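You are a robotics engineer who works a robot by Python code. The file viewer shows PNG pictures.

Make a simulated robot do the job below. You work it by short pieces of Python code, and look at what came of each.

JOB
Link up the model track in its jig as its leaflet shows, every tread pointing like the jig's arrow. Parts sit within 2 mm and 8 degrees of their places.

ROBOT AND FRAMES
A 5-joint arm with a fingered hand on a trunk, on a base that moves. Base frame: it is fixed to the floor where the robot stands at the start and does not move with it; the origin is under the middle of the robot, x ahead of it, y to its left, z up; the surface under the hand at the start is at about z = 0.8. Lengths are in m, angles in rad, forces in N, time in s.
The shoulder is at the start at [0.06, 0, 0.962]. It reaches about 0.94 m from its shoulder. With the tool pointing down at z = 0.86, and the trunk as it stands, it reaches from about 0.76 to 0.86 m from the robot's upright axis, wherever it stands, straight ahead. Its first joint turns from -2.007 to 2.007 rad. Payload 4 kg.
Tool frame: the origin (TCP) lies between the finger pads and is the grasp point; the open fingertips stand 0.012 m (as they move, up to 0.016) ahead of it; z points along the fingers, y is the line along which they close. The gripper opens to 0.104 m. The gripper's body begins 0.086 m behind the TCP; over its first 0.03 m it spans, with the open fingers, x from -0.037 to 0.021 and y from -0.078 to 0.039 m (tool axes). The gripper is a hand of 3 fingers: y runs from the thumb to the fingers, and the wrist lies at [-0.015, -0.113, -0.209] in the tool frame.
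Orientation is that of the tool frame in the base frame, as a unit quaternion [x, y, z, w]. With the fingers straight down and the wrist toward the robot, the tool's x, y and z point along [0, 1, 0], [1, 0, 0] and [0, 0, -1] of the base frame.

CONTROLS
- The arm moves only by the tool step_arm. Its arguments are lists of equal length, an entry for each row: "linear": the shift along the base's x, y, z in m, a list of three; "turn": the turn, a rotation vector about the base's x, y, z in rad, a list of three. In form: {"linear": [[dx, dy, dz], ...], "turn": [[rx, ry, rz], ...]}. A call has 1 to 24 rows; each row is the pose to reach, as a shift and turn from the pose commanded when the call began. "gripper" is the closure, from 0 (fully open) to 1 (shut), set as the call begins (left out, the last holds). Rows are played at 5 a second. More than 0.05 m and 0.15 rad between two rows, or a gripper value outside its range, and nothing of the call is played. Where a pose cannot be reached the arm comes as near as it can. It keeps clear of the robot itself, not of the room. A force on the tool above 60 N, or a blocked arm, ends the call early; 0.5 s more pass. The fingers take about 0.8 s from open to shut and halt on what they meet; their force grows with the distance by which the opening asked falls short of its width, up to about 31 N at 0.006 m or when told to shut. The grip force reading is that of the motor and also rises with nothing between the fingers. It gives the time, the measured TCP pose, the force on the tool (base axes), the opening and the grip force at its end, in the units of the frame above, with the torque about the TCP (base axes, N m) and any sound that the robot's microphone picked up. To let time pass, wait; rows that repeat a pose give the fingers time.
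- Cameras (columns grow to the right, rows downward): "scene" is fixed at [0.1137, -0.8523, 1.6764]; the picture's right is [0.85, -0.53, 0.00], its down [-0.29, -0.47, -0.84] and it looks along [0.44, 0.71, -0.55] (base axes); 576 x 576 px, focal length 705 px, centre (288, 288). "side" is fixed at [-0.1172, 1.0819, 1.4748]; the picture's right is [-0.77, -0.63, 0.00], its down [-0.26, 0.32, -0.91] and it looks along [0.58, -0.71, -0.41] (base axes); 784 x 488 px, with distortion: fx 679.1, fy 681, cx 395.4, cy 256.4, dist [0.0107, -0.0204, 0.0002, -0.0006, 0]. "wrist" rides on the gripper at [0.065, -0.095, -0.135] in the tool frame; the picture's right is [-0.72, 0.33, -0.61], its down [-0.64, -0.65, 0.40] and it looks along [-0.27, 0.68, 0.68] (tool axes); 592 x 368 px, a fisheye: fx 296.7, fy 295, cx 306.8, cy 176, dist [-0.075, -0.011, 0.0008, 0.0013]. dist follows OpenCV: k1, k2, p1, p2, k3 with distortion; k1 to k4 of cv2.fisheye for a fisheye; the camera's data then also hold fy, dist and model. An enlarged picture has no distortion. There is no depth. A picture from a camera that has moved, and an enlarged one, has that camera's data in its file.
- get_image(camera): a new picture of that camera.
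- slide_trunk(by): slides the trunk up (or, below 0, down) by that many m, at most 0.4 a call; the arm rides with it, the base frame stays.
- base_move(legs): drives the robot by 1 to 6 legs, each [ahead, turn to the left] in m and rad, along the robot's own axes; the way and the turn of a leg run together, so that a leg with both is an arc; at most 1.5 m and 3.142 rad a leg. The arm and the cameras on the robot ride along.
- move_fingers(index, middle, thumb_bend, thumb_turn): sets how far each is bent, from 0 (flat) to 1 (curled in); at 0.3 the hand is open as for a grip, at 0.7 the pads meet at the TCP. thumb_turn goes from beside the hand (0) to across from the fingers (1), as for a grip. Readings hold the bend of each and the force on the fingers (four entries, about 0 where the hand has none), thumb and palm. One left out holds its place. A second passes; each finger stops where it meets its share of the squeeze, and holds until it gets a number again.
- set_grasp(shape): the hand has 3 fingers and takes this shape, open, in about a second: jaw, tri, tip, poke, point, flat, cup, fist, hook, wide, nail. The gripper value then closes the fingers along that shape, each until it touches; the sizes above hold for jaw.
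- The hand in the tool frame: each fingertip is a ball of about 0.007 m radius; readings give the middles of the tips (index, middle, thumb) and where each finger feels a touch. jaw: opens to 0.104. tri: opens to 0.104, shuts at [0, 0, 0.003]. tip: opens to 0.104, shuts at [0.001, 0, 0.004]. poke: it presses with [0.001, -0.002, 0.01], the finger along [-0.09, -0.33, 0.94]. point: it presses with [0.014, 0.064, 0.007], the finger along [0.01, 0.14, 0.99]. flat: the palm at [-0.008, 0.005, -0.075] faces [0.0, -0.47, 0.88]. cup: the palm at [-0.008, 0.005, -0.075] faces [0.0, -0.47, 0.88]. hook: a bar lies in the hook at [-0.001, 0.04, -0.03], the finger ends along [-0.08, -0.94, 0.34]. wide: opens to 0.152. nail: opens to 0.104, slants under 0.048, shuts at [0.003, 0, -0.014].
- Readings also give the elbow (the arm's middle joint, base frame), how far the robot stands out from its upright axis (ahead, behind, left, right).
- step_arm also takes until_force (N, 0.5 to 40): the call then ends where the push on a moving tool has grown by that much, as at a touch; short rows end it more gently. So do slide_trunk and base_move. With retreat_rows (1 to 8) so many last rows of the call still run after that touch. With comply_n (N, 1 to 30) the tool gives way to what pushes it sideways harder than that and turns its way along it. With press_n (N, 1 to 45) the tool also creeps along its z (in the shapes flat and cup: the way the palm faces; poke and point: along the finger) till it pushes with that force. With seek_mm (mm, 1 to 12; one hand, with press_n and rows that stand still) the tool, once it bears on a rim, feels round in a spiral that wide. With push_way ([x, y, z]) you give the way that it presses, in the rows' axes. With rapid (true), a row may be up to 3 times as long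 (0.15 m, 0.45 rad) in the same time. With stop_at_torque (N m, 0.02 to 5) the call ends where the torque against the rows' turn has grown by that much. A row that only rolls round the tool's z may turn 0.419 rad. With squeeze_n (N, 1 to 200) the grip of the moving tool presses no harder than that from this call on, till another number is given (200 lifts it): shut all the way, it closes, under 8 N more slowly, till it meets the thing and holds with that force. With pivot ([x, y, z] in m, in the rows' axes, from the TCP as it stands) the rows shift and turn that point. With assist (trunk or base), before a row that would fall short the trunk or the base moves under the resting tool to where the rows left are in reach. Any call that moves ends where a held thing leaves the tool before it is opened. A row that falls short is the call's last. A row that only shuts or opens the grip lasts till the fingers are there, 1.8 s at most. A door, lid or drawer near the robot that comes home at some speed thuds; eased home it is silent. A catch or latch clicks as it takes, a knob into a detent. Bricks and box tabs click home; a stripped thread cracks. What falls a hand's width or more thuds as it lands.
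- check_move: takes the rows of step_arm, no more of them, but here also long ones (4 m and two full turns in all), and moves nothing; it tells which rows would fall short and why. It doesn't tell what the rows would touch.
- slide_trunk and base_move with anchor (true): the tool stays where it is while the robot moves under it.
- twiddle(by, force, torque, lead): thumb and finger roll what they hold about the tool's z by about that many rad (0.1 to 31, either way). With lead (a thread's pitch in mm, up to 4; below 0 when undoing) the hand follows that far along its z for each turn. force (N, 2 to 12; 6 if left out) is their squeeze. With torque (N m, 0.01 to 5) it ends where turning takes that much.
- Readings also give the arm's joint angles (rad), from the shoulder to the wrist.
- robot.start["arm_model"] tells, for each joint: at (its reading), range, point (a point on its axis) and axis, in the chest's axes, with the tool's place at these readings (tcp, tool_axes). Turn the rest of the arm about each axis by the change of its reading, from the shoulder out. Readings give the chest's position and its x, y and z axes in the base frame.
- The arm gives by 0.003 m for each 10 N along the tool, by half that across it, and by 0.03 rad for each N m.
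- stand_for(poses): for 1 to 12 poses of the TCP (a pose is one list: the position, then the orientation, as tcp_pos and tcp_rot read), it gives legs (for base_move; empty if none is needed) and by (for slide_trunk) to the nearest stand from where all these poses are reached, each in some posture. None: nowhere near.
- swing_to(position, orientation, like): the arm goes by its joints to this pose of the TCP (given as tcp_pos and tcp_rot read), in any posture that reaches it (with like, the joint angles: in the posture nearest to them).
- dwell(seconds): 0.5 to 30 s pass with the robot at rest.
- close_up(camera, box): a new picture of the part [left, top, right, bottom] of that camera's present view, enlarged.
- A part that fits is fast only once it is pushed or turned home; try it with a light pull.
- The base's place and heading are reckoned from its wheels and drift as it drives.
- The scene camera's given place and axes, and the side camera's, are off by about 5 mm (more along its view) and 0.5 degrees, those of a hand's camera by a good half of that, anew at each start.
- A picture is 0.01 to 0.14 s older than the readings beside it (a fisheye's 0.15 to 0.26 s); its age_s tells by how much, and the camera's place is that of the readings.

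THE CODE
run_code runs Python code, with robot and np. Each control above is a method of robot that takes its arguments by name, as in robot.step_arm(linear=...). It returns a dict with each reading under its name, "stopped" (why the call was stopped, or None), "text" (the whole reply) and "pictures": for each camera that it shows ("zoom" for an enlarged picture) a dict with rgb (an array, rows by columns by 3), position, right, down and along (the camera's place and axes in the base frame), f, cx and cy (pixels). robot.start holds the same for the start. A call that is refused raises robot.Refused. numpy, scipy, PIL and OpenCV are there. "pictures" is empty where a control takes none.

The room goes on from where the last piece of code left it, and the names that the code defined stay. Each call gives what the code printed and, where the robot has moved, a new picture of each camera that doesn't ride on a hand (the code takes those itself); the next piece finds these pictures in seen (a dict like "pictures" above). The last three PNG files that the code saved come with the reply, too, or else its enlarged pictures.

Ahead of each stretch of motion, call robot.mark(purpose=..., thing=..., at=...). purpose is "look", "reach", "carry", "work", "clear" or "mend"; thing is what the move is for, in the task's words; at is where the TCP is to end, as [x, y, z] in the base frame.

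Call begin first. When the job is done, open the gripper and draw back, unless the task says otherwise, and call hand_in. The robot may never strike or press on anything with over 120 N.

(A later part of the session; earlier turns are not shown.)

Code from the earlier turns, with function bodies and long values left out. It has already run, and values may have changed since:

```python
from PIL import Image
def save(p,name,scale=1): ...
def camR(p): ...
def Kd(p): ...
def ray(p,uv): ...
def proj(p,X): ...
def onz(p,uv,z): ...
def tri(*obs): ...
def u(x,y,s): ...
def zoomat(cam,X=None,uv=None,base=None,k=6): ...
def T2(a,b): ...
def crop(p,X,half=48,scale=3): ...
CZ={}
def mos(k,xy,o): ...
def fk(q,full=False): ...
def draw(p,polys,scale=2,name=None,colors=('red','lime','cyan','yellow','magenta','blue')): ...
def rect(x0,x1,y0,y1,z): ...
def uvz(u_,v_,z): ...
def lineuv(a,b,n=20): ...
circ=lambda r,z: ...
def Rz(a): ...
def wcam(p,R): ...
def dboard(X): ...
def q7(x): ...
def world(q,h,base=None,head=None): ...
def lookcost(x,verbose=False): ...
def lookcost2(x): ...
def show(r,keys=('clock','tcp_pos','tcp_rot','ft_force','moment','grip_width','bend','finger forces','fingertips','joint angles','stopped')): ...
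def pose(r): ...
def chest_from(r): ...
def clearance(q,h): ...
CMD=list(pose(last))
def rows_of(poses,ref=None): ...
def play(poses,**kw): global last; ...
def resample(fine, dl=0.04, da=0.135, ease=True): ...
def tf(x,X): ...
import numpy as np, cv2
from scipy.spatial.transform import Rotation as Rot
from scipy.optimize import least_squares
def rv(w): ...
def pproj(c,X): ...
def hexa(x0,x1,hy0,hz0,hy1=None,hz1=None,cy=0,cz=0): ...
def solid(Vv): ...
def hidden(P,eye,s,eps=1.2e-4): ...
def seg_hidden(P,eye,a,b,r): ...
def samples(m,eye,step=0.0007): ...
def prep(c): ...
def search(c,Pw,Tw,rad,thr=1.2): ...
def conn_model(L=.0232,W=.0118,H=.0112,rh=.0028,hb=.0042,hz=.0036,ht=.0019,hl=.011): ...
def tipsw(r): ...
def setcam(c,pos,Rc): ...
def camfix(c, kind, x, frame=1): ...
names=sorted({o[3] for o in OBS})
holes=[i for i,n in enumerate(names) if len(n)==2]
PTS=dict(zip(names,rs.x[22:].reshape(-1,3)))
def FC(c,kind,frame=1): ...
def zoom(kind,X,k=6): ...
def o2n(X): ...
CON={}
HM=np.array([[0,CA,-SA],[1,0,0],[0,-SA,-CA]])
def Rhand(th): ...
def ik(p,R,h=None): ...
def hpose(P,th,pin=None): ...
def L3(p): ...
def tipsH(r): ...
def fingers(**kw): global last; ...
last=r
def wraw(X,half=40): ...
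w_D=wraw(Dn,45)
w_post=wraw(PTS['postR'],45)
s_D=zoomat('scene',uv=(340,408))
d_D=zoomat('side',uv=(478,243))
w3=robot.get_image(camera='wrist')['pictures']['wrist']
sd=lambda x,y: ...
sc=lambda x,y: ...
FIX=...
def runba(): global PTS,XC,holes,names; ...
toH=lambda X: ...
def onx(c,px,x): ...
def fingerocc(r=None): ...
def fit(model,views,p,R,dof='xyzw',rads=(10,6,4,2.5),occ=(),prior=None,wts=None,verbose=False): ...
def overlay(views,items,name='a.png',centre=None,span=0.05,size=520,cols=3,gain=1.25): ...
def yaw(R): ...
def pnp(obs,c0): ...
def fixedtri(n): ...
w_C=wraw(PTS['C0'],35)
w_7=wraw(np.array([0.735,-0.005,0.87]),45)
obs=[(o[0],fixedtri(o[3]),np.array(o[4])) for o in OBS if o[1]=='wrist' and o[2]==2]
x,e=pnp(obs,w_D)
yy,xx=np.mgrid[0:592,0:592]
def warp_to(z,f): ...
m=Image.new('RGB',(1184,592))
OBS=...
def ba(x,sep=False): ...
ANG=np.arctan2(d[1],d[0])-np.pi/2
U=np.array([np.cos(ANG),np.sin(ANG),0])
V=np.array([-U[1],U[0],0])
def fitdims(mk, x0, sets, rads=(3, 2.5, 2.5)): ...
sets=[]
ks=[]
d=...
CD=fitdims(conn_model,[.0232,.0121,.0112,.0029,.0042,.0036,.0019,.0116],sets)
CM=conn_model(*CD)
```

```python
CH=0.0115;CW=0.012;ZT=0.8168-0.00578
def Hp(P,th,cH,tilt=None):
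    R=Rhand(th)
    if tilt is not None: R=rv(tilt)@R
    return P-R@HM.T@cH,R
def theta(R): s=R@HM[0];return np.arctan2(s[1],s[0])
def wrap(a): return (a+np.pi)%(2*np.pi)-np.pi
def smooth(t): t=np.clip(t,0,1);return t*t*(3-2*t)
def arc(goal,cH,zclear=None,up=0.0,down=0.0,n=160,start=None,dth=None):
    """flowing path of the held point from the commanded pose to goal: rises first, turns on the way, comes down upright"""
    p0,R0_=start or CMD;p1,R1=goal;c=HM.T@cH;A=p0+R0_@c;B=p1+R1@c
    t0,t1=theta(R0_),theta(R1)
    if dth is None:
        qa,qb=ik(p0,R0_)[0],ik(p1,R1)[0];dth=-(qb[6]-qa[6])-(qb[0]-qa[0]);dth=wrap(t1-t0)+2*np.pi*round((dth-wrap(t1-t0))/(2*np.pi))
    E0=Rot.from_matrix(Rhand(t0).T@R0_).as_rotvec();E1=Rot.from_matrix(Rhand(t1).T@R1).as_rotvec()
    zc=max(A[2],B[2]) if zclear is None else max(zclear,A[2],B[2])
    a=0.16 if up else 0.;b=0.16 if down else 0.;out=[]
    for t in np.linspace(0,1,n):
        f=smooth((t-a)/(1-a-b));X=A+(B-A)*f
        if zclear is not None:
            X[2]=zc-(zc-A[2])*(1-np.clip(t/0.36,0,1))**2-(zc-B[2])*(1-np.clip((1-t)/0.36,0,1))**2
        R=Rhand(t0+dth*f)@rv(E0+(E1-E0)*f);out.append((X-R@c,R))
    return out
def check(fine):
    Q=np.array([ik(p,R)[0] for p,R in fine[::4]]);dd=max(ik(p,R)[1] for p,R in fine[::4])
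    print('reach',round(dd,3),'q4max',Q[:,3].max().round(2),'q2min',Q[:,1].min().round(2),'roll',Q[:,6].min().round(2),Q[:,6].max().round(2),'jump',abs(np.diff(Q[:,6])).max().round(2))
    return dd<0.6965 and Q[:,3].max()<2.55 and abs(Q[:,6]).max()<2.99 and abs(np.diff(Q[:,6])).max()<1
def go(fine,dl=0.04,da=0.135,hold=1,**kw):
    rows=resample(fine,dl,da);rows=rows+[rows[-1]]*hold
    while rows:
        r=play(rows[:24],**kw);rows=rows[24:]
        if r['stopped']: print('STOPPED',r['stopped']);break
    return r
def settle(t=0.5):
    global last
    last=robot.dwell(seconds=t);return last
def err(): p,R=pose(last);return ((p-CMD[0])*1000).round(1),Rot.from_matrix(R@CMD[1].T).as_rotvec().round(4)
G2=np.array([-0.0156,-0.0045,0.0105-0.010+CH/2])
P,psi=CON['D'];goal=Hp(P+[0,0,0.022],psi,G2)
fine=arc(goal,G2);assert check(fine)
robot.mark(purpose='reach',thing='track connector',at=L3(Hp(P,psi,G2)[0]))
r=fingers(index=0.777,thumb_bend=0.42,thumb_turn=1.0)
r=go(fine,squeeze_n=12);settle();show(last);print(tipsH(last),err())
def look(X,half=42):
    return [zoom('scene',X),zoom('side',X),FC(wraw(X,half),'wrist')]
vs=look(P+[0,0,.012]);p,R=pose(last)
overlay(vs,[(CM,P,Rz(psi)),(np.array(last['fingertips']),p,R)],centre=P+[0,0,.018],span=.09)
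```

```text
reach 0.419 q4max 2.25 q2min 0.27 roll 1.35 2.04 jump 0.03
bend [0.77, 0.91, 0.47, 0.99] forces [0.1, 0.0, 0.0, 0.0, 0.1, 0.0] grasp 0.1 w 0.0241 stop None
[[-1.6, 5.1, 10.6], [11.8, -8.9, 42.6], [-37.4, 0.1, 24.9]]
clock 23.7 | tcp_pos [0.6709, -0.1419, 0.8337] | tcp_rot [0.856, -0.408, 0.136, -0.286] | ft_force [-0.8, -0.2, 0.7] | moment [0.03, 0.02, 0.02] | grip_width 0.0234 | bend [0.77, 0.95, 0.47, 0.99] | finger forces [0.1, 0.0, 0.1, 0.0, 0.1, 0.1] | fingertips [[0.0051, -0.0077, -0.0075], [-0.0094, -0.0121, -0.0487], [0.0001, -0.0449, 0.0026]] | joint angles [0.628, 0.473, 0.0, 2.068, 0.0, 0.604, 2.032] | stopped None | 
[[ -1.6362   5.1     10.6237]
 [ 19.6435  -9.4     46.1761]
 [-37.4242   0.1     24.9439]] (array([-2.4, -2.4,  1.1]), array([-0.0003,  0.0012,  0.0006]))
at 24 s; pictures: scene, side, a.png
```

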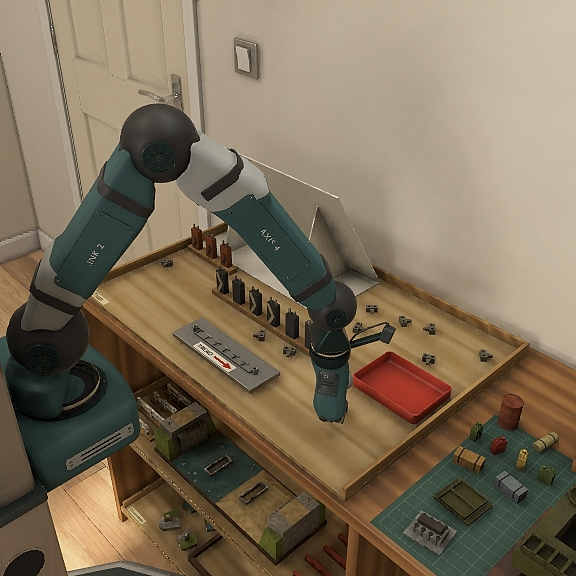

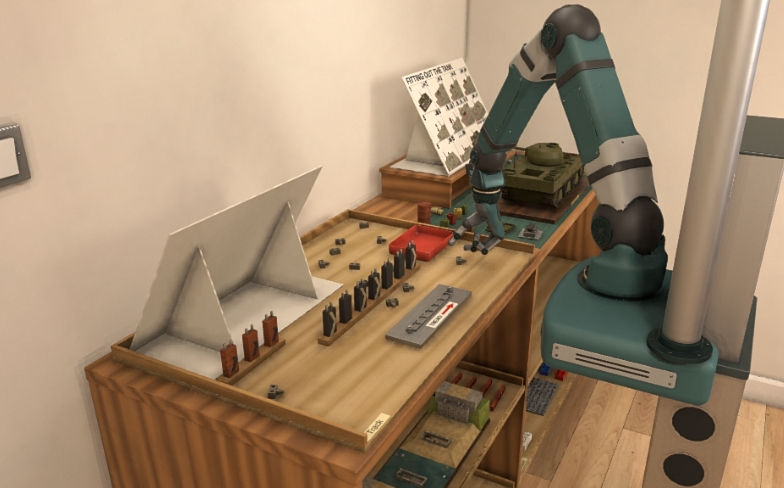

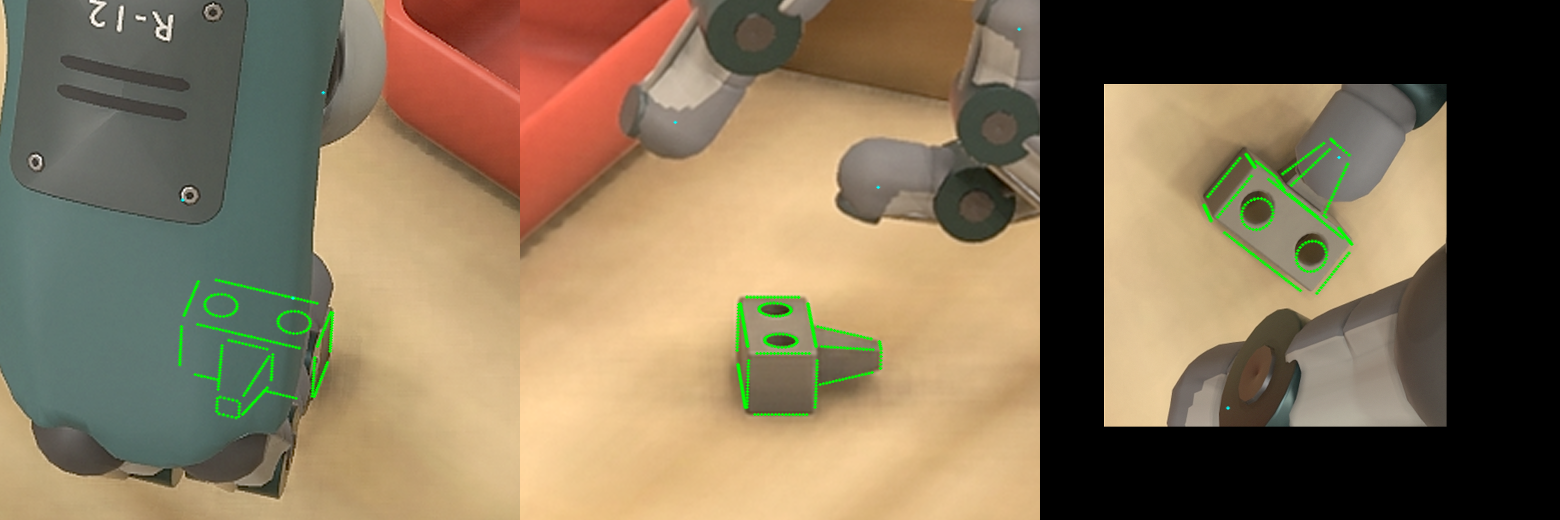

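```python
CMD[:]=pose(last)
IDX=np.array([-1.6,5.1,10.6])*1e-3
# grasp "index beside the horn": connector frame in the hand frame
A2=np.radians(-63)
G2=IDX-Rz(A2)@np.array([0.0133+0.0004,0.0107,0.0100-CH/2])
print(G2)
goal=Hp(P+[0,0,0.016],psi-A2,G2)
fine=arc(goal,G2);assert check(fine)
r=fingers(thumb_bend=0.55,thumb_turn=0.63)
r=go(fine);settle();show(last);print(tipsH(last),err())
vs=look(P+[0,0,.012],60);p,R=pose(last)
overlay(vs,[(CM,P,Rz(psi)),(np.array(last['fingertips']),p,R)],centre=P+[0,0,.018],span=.09)
print('tips in connector frame',(tipsw(last)-P)@Rz(psi)*1000)
```

```text
[-0.0174  0.0124  0.0064]
reach 0.46 q4max 2.07 q2min 0.47 roll 0.9 2.03 jump 0.04
bend [0.77, 0.95, 0.55, 0.92] forces [0.1, 0.0, 0.1, 0.1, 0.0, 0.0] grasp 0.1 w 0.0117 stop None
[[-1.6, 5.1, 10.6], [19.6, -9.4, 46.2], [-26.2, 15.5, 15.5]]
clock 28.2 | tcp_pos [0.6745, -0.1453, 0.8254] | tcp_rot [0.943, 0.099, -0.033, -0.315] | ft_force [0.2, 0.1, 0.2] | moment [0.01, -0.03, -0.04] | grip_width 0.0201 | bend [0.77, 0.95, 0.45, 0.82] | finger forces [0.0, 0.0, 0.0, 0.0, 0.0, 0.0] | fingertips [[0.0051, -0.0077, -0.0075], [-0.0094, -0.0121, -0.0487], [0.032, -0.0287, -0.0003]] | joint angles [0.658, 0.574, 0.0, 1.915, 0.0, 0.653, 0.901] | stopped None | 
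[[ -1.6362   5.1     10.6237]
 [ 19.6435  -9.4     46.1761]
 [-22.7408  32.      17.511 ]] (array([ 0.5,  0.5, -1.1]), array([-0.0009, -0.0003, -0.0004]))
tips in connector frame [[ 12.9951  10.6318  19.1611]
 [ 35.5683  22.9677  54.7325]
 [-20.559    4.0458  26.0312]]
at 28 s; pictures: scene, side, a.png
```

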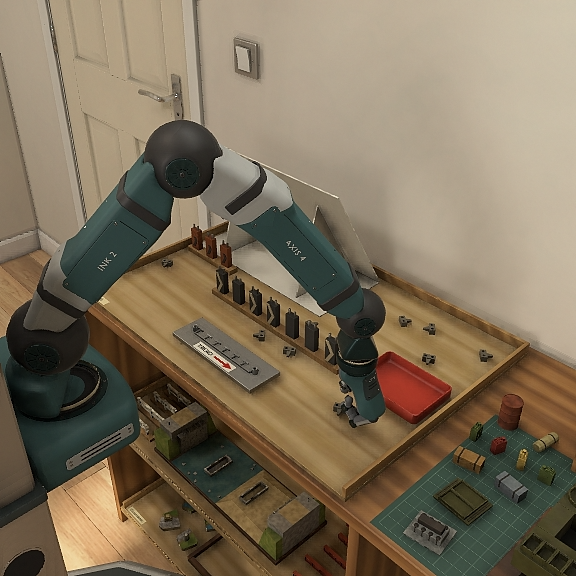

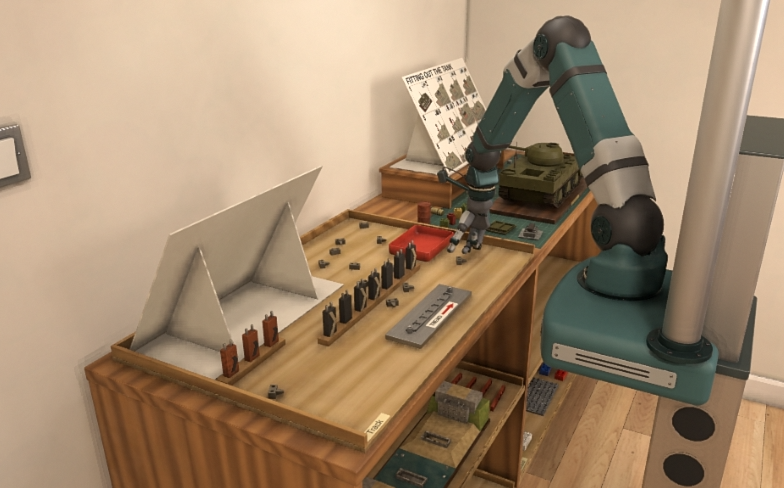

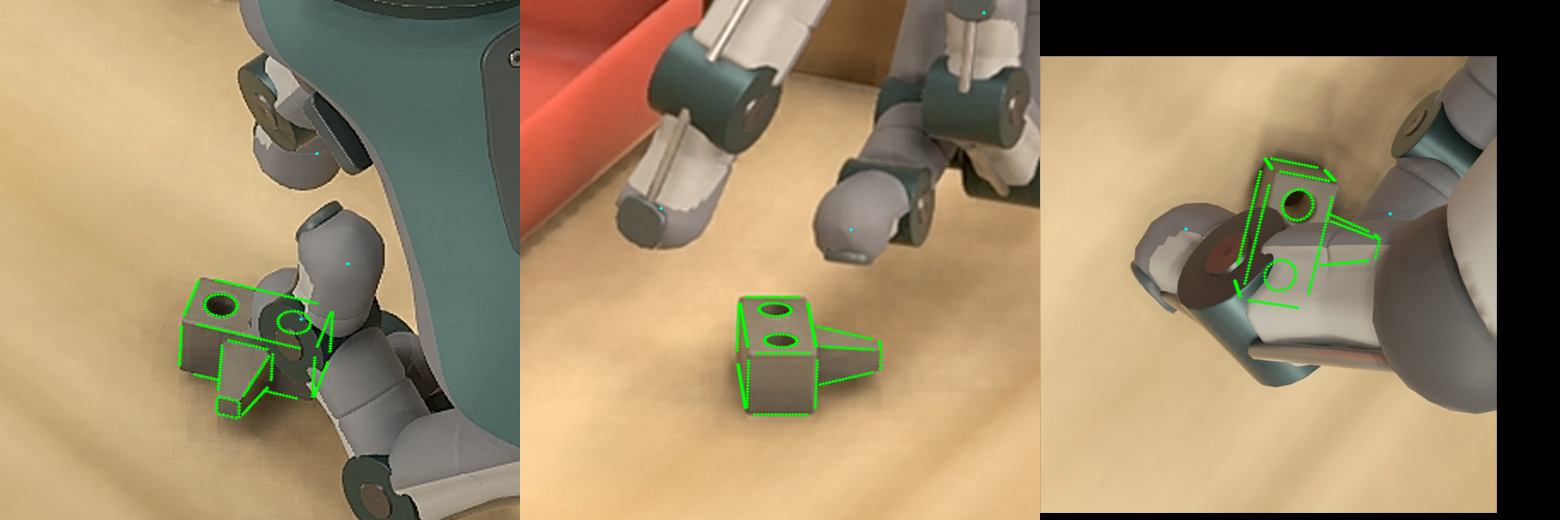

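```python
settle();show(last);print(tipsH(last),err())
p,R=pose(last);tw=tipsw(last)
vs=look(tw[2],45)
def ballpts(c,X,r):
    e=c['position']-X;e/=np.linalg.norm(e);a=np.cross(e,[0.1,0.2,1]);a/=np.linalg.norm(a);b=np.cross(e,a);t=np.linspace(0,2*np.pi,40)[:,None]
    return X+r*(np.cos(t)*a+np.sin(t)*b)
m=Image.new('RGB',(1560,1040))
for j,(i,rr) in enumerate(((2,.008),(0,.0073))):
    for k,c in enumerate(vs):
        overlay([c],[(ballpts(c,tw[i],rr),np.zeros(3),np.eye(3))],name='/tmp/o.png',centre=tw[i],span=.04);m.paste(Image.open('/tmp/o.png'),(520*k,520*j))
m.save('a.png')
```

```text
clock 28.7 | tcp_pos [0.6745, -0.1453, 0.8254] | tcp_rot [0.943, 0.099, -0.033, -0.315] | ft_force [0.2, 1.0, 0.2] | moment [0.02, 0.01, 0.01] | grip_width 0.0214 | bend [0.77, 0.95, 0.42, 0.82] | finger forces [0.1, 0.0, 0.0, 0.0, 0.1, 0.0] | fingertips [[0.0051, -0.0077, -0.0075], [-0.0094, -0.0121, -0.0487], [0.0315, -0.031, -0.0006]] | joint angles [0.658, 0.574, 0.0, 1.915, 0.0, 0.653, 0.902] | stopped None | 
[[ -1.6362   5.1     10.6237]
 [ 19.6435  -9.4     46.1761]
 [-24.3972  31.5     19.1347]] (array([ 0.5,  0.5, -1.1]), array([-0.0009, -0.0003, -0.0004]))
at 29 s; pictures: scene, side, o.png, a.png
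```

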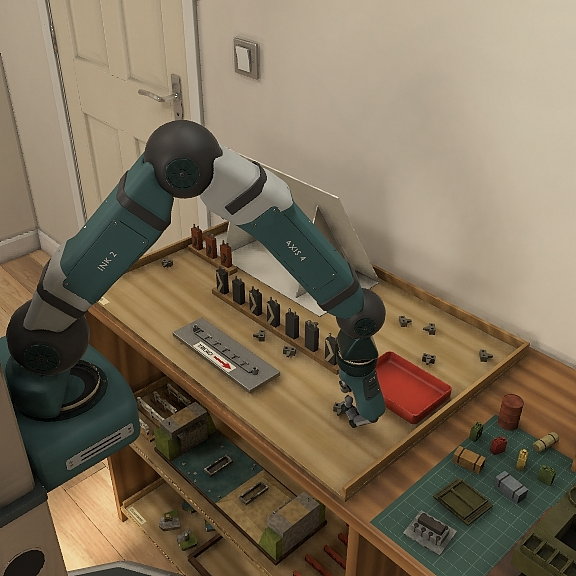

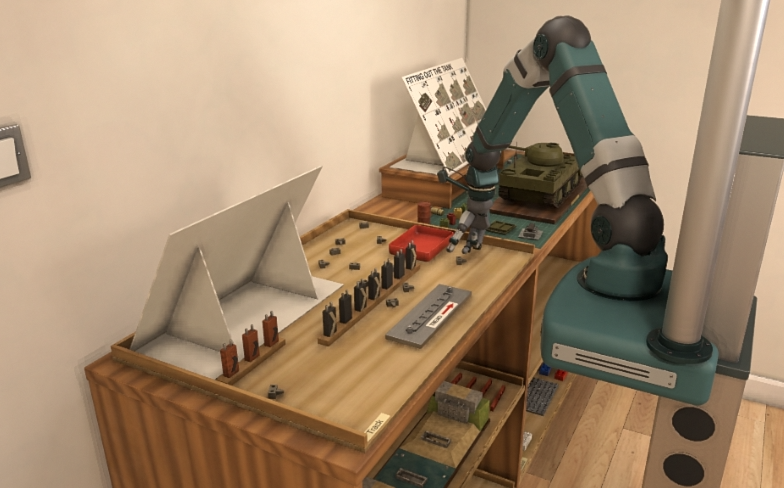

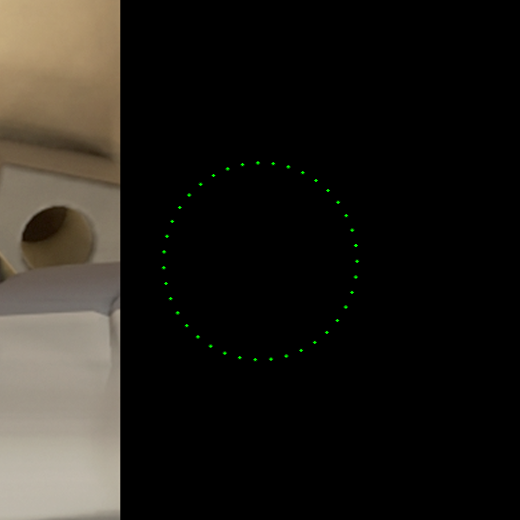

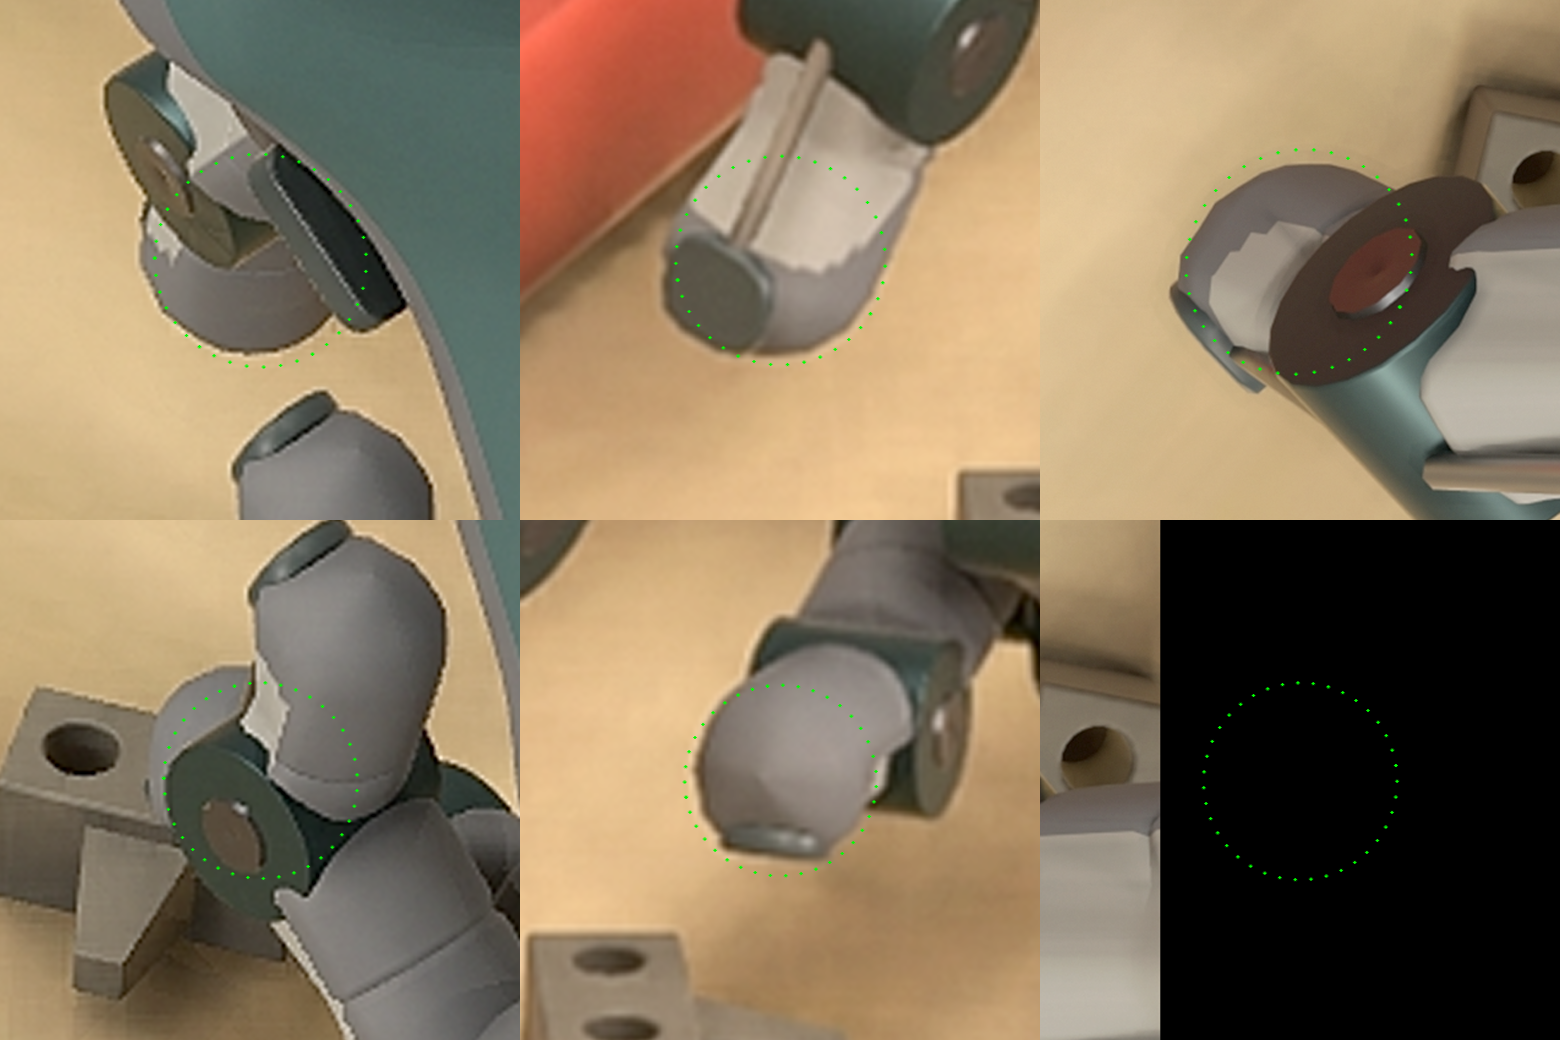

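```python
settle(0.6);print(last['clock'],last['bend'],tipsH(last)[2])
settle(0.5);print(last['clock'],last['bend'],tipsH(last)[2])
p,R=pose(last);tw=tipsw(last)
vs=look(tw[2],45)
m=Image.new('RGB',(1560,520))
for k,c in enumerate(vs):
    overlay([c],[(ballpts(c,tw[2],.008),np.zeros(3),np.eye(3))],name='/tmp/o.png',centre=tw[2],span=.04);m.paste(Image.open('/tmp/o.png'),(520*k,0))
m.save('a.png')
```

```text
29.3 [0.77, 0.95, 0.4, 0.81] [-26.4956  34.6     19.8394]
29.8 [0.77, 0.95, 0.39, 0.8] [-27.954   34.9     20.5627]
at 30 s; pictures: scene, side, o.png, a.png
```

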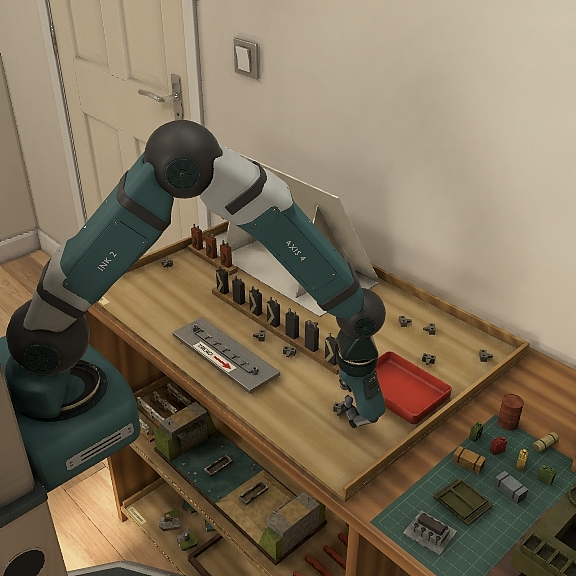

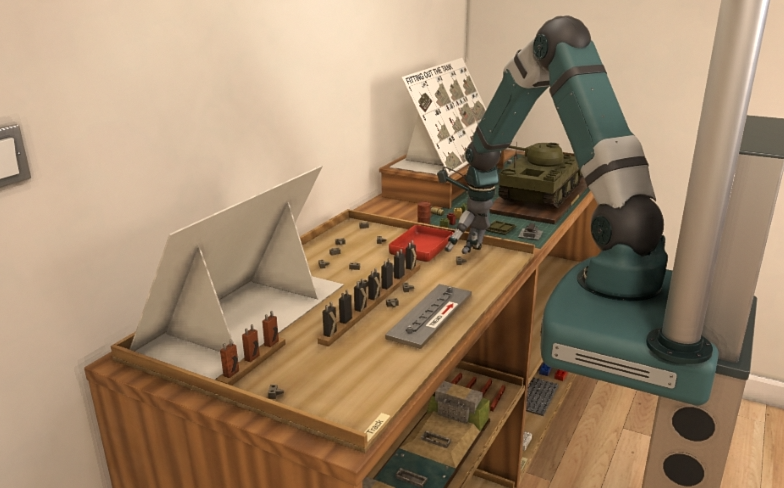

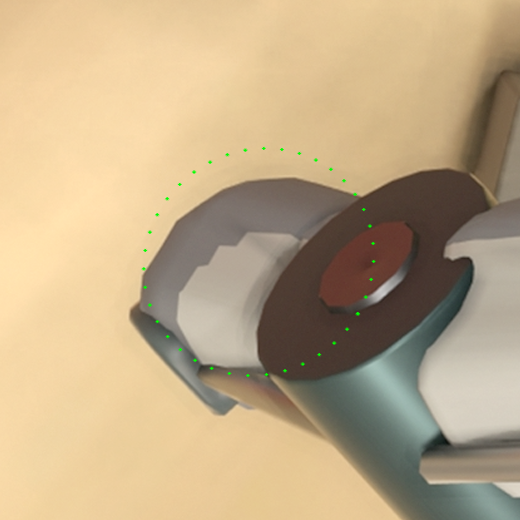

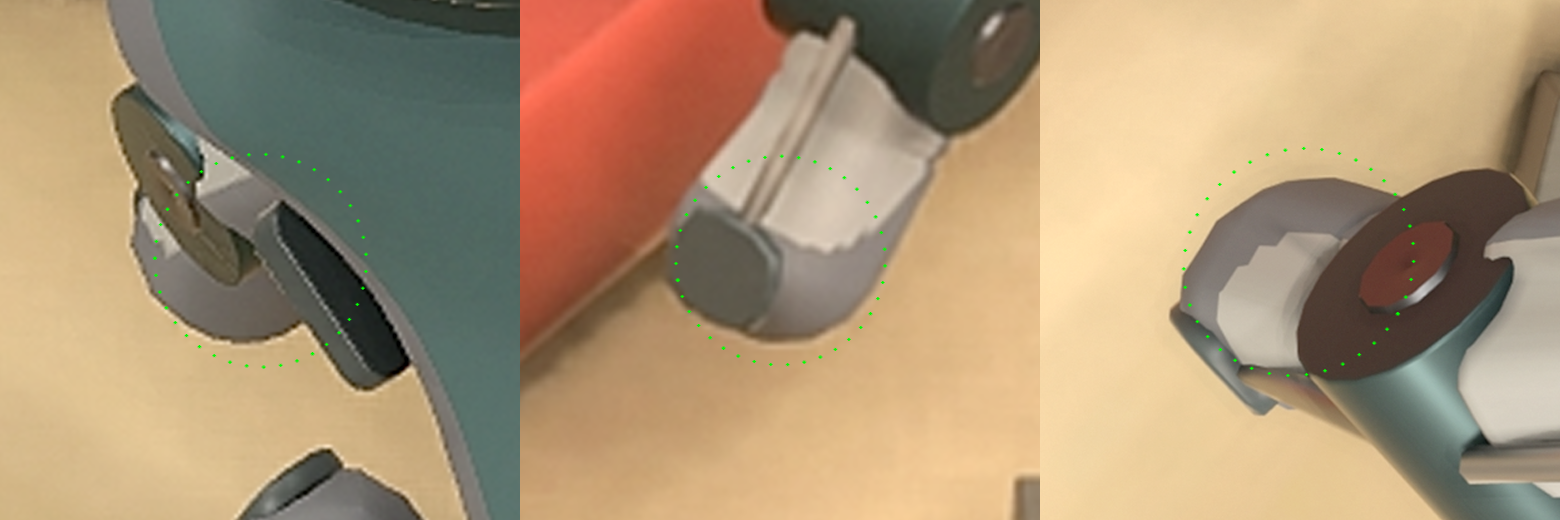

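```python
for i in range(4):
    settle(1.0);print(last['clock'],last['bend'],tipsH(last)[2],last['finger forces'],last['grasp_force'])
print(last['text'])
```

```text
30.8 [0.77, 0.95, 0.4, 0.79] [-27.373   37.8     21.0014] [0.0, 0.0, 0.1, 0.0, 0.0, 0.0] 0.1
31.8 [0.77, 0.95, 0.43, 0.77] [-24.1334  41.3     20.8141] [0.1, 0.1, 0.1, 0.0, 0.1, 0.0] 0.1
32.8 [0.77, 0.95, 0.44, 0.75] [-21.9158  43.6     19.7691] [0.0, 0.1, 0.1, 0.0, 0.0, 0.1] 0.0
33.8 [0.77, 0.95, 0.45, 0.73] [-20.931   46.4     21.9069] [0.1, 0.0, 0.1, 0.0, 0.0, 0.0] 0.0
clock: 33.8
tcp_pos: [0.6745, -0.1453, 0.8254]
tcp_rot: [0.943, 0.099, -0.033, -0.315]
ft_force: [1.0, 0.4, -0.7]
mean force: [0.05, 0.13, 0.04]
moment: [-0.01, -0.01, 0.0]
grip_width: 0.031
grasp_force: 0.0
shape: fingers
bend: [0.77, 0.95, 0.45, 0.73]
finger forces: [0.1, 0.0, 0.1, 0.0, 0.0, 0.0]
fingertips: [[0.0051, -0.0077, -0.0075], [-0.0094, -0.0121, -0.0487], [0.0464, -0.0299, -0.0049]]
joint angles: [0.658, 0.574, 0.0, 1.915, 0.0, 0.653, 0.902]
elbow: [0.4496, -0.0747, 1.3224]
trunk travel left (down, up): [-0.568, 0.422]
robot x, y, heading: [0.1948, 0.0146, 0.205]
stands out: [0.522, 0.286, 0.326, 0.34]
chest position: [0.1943, 0.0091, 1.0557]
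chest axes: [[0.9803, 0.1976, 0.0], [-0.1976, 0.9803, 0.0], [0.0, 0.0, 1.0]]
at 34 s; pictures: scene, side
```

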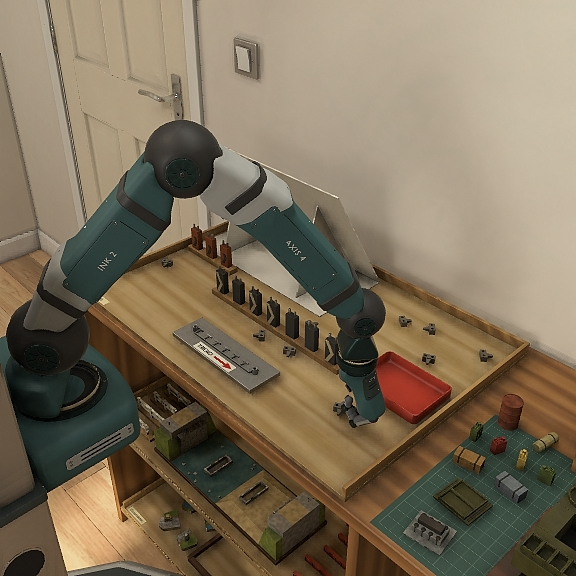

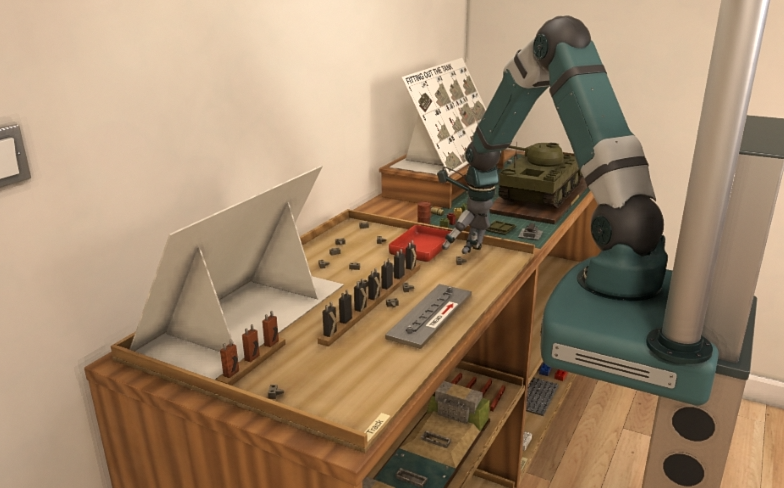

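```python
r=fingers(thumb_bend=0.57,thumb_turn=0.83)
prev=None
for i in range(8):
    settle(0.6);t=tipsH(last)[2];print(last['clock'],last['bend'],t,last['finger forces'])
    if prev is not None and np.linalg.norm(t-prev)<0.15: break
    prev=t
```

```text
bend [0.77, 0.95, 0.57, 0.86] forces [0.1, 0.0, 0.0, 0.0, 0.1, 0.0] grasp 0.2 w 0.0148 stop None
[[-1.6, 5.1, 10.6], [19.6, -9.4, 46.2], [-23.1, 23.8, 15.3]]
35.7 [0.77, 0.95, 0.57, 0.87] [-24.0057  23.4     15.3338] [0.0, 0.0, 0.0, 0.1, 0.0, 0.1]
36.3 [0.77, 0.95, 0.57, 0.87] [-24.0057  23.4     15.3338] [0.0, 0.1, 0.1, 0.0, 0.0, 0.1]
at 36 s; pictures: scene, side
```

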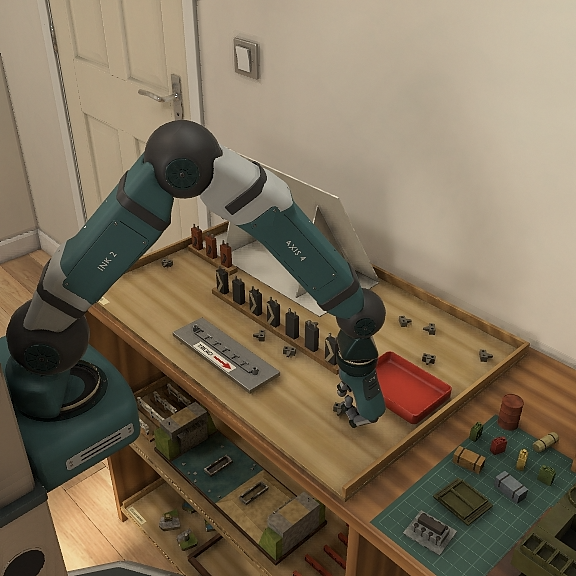

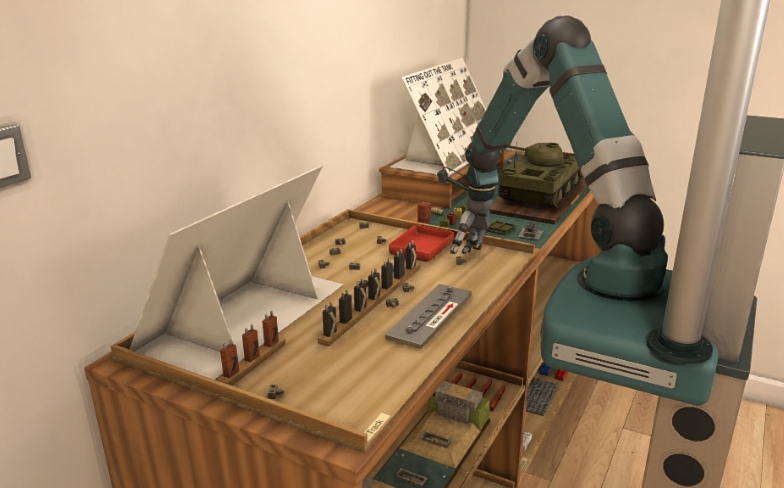

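```python
def waitf(n=8,dt=0.5):
    prev=tipsH(last)[2]
    for i in range(n):
        settle(dt);t=tipsH(last)[2];print(last['clock'],last['bend'],t.round(1),tipsH(last)[0].round(1),last['finger forces'],last['grasp_force'],last['ft_force'])
        if np.linalg.norm(t-prev)<0.15: break
        prev=t
r=fingers(thumb_bend=0.60,thumb_turn=0.77);waitf()
```

```text
bend [0.77, 0.95, 0.62, 0.86] forces [0.1, 0.0, 0.1, 0.0, 0.0, 0.0] grasp 0.0 w 0.0127 stop None
[[-1.6, 5.1, 10.6], [19.6, -9.4, 46.2], [-19.9, 26.3, 12.1]]
38.0 [0.77, 0.95, 0.61, 0.85] [-18.7  27.1  13.5] [-1.6  5.1 10.6] [0.1, 0.0, 0.0, 0.1, 0.0, 0.0] 0.1 [-1.0, -0.9, 0.7]
38.5 [0.77, 0.95, 0.61, 0.84] [-19.8  27.5  14.2] [-1.6  5.1 10.6] [0.0, 0.0, 0.0, 0.0, 0.0, 0.1] 0.0 [0.5, -0.2, 0.4]
39.0 [0.77, 0.95, 0.6, 0.83] [-19.5  28.8  13.5] [-1.6  5.1 10.6] [0.1, 0.0, 0.0, 0.0, 0.0, 0.0] 0.0 [0.0, 0.2, -0.8]
39.5 [0.77, 0.95, 0.47, 0.83] [-19.5  31.1  12.3] [-1.6  5.1 10.6] [0.1, 0.1, 0.0, 0.0, 0.1, 0.0] 0.0 [1.0, -0.6, -0.3]
40.0 [0.77, 0.95, 0.43, 0.82] [-20.7  31.9  13.9] [-1.6  5.1 10.6] [0.0, 0.1, 0.1, 0.0, 0.1, 0.1] 0.0 [0.8, 0.7, -0.1]
40.5 [0.77, 0.95, 0.42, 0.82] [-19.8  32.3  13.9] [-1.6  5.1 10.6] [0.0, 0.0, 0.1, 0.0, 0.0, 0.0] 0.2 [0.5, 0.2, 0.3]
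41.0 [0.77, 0.95, 0.41, 0.82] [-19.8  32.3  13.9] [-1.6  5.1 10.6] [0.1, 0.0, 0.1, 0.1, 0.0, 0.0] 0.1 [0.0, -0.7, -0.5]
at 41 s; pictures: scene, side
```

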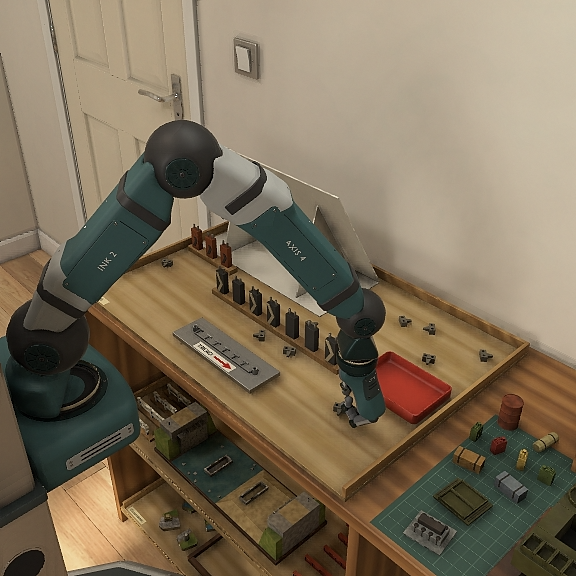

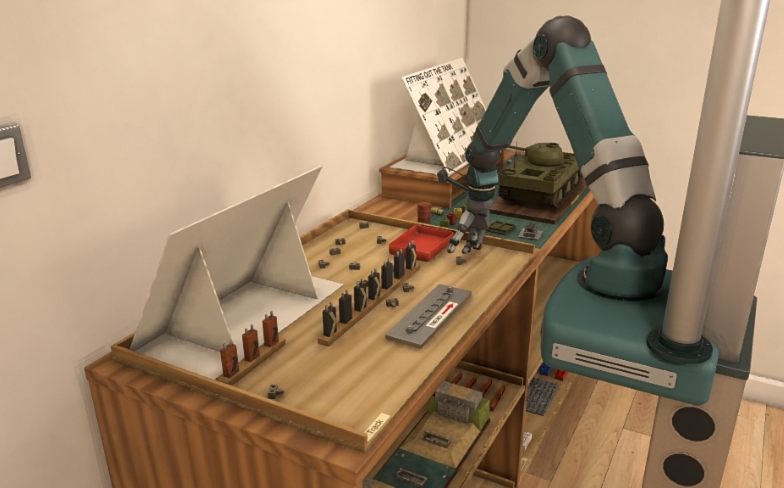

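```python
def line(goal,n=30,start=None):
    p0,R0_=start or CMD;w=Rot.from_matrix(goal[1]@R0_.T).as_rotvec()
    return [(p0+(goal[0]-p0)*t,rv(w*t)@R0_) for t in np.linspace(0,1,n)]
def sync(): CMD[:]=pose(last)
sync()
goal=Hp(P,psi-A2,G2);mid=(goal[0]+[0,0,.010],goal[1])
r=play([mid,(goal[0]+[0,0,.005],goal[1]),(goal[0]+[0,0,.002],goal[1]),goal,goal],until_force=3);print(r['text']);settle()
print(err(),last['text'].split('mean force')[1][:30]);print('tips in connector frame',(tipsw(last)-P)@Rz(psi)*1000)
vs=look(P,45);p,R=pose(last)
overlay(vs,[(CM,P,Rz(psi)),(np.array(last['fingertips']),p,R)],centre=P+[0,0,.004],span=.06)
```

```text
clock: 42.3
tcp_pos: [0.6756, -0.1449, 0.8113]
tcp_rot: [0.943, 0.099, -0.033, -0.315]
ft_force: [-0.5, 0.6, 0.0]
moment: [-0.04, -0.01, -0.03]
grip_width: 0.0185
grasp_force: 0.0
shape: fingers
bend: [0.77, 0.95, 0.41, 0.82]
finger forces: [0.1, 0.0, 0.0, 0.1, 0.0, 0.0]
fingertips: [[0.0051, -0.0077, -0.0075], [-0.0094, -0.0121, -0.0487], [0.0316, -0.0257, 0.001]]
joint angles: [0.66, 0.606, 0.0, 1.913, 0.0, 0.623, 0.901]
elbow: [0.4539, -0.0803, 1.3123]
joints allow a turn about the tool's z of: [0.0, 0.0]
trunk travel left (down, up): [-0.568, 0.422]
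robot x, y, heading: [0.1948, 0.0146, 0.205]
stands out: [0.522, 0.286, 0.326, 0.34]
chest position: [0.1943, 0.009, 1.0557]
chest axes: [[0.9803, 0.1976, 0.0], [-0.1976, 0.9803, 0.0001], [0.0001, -0.0001, 1.0]]
(array([1.5, 0.9, 0.8]), array([-0.0009, -0.0003, -0.0004])) : [0.26, -0.03, -0.17]
moment:
tips in connector frame [[ 11.9662  10.9503   5.0611]
 [ 34.5395  23.2862  40.6325]
 [-20.4975   5.6227   9.0891]]
at 43 s; pictures: scene, side, a.png
```

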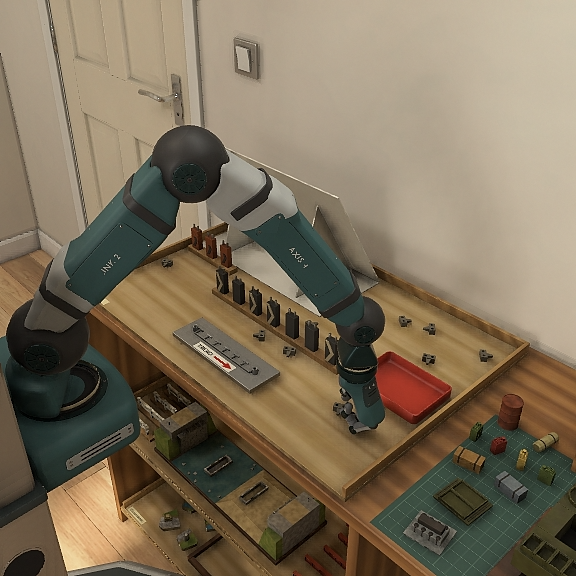

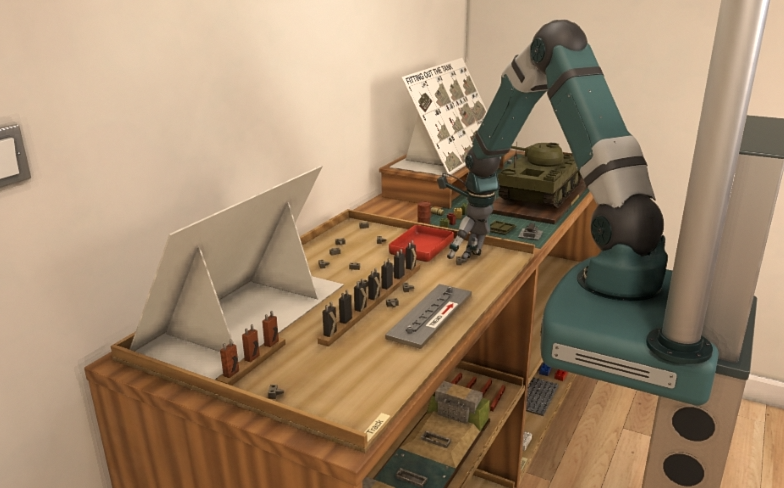

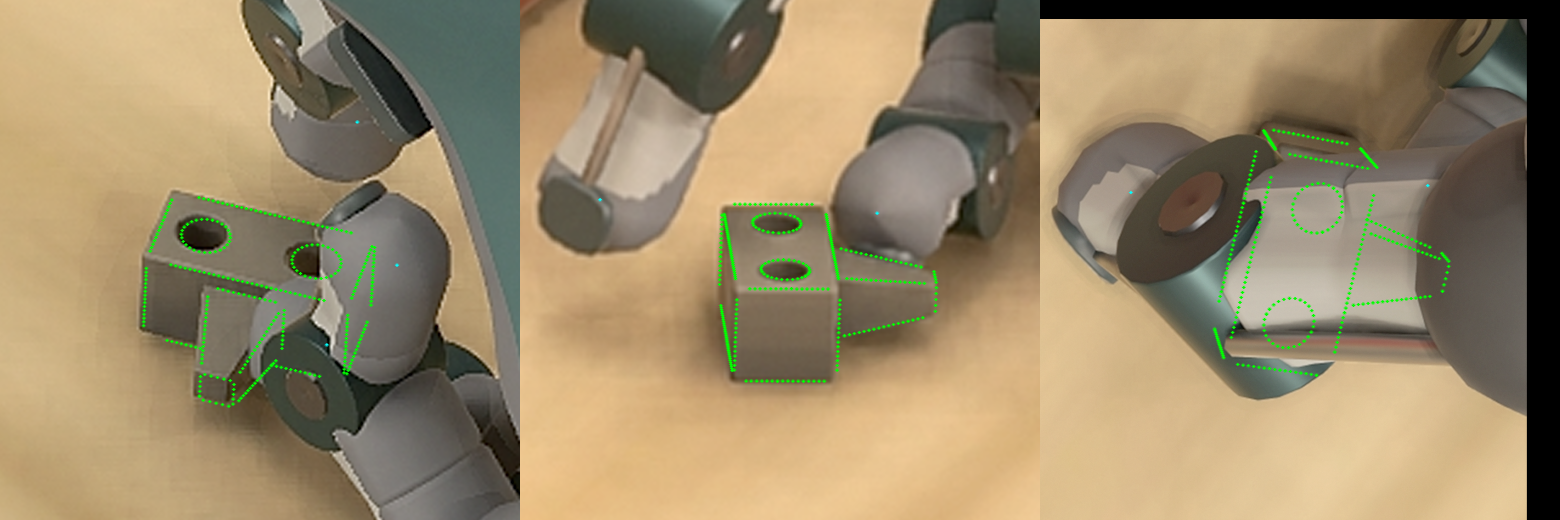

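```python
def mf(r=None): r=r or last;return np.array(r.get('mean force',r['ft_force']))
g=(CMD[0]+[0,0,-.0014],CMD[1]);r=play([g,g,g],until_force=2.5);print(r['stopped'],mf(),r['finger forces']);print('tips',(tipsw(last)-P)@Rz(psi)*1000)
r=fingers(thumb_bend=0.635,thumb_turn=0.855);waitf(4);print(last['text'])
print('tips',(tipsw(last)-P)@Rz(psi)*1000)
vs=look(P,45);p,R=pose(last)
overlay(vs,[(CM,P,Rz(psi)),(np.array(last['fingertips']),p,R)],centre=P+[0,0,.004],span=.06)
```

```text
None [-0.47 -0.1  -0.06] [0.1, 0.0, 0.0, 0.1, 0.1, 0.0]
tips [[ 12.584    9.8065   4.4611]
 [ 35.1573  22.1424  40.0325]
 [-19.8797   4.4789   8.4891]]
bend [0.77, 0.95, 0.65, 0.86] forces [3.6, 0.1, 0.1, 0.1, 3.5, 0.0] grasp 3.3 w 0.0093 stop None
[[-0.6, 4.6, 10.1], [19.6, -9.4, 46.2], [-10.8, 27.1, 8.5]]
45.4 [0.77, 0.95, 0.65, 0.88] [-8.3 26.6  8.3] [-0.6  4.6 10.1] [3.3, 0.0, 0.0, 0.0, 3.3, 0.1] 4.0 [-0.7, -0.3, 1.9]
45.9 [0.77, 0.95, 0.66, 0.88] [-8.3 26.6  8.3] [-0.6  4.6 10.1] [3.6, 0.1, 0.0, 0.0, 3.4, 0.1] 3.8 [0.4, -0.7, 1.5]
clock: 45.9
tcp_pos: [0.6742, -0.1444, 0.8111]
tcp_rot: [0.943, 0.1, -0.033, -0.315]
ft_force: [0.4, -0.7, 1.5]
mean force: [-0.01, 0.1, 1.4]
moment: [0.06, 0.0, 0.01]
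grip_width: 0.0092
grasp_force: 3.8
shape: fingers
bend: [0.77, 0.95, 0.66, 0.88]
finger forces: [3.6, 0.1, 0.0, 0.0, 3.4, 0.1]
fingertips: [[0.0046, -0.0065, -0.0077], [-0.0094, -0.0121, -0.0487], [0.0266, -0.0116, -0.0016]]
touch: [[0.0087, -0.009, -0.0073], -, [0.0207, -0.0125, -0.0022]]
joint angles: [0.66, 0.607, 0.0, 1.913, 0.0, 0.62, 0.901]
elbow: [0.4534, -0.0789, 1.3124]
trunk travel left (down, up): [-0.568, 0.422]
robot x, y, heading: [0.1948, 0.0146, 0.205]
stands out: [0.522, 0.286, 0.326, 0.34]
chest position: [0.1942, 0.0091, 1.0557]
chest axes: [[0.9803, 0.1976, 0.0001], [-0.1976, 0.9803, 0.0], [-0.0001, 0.0, 1.0]]
tips [[13.5998 10.4662  4.3025]
 [35.2347 22.0961 40.4278]
 [-9.5231 13.5213  2.5085]]
at 46 s; pictures: scene, side, a.png
```

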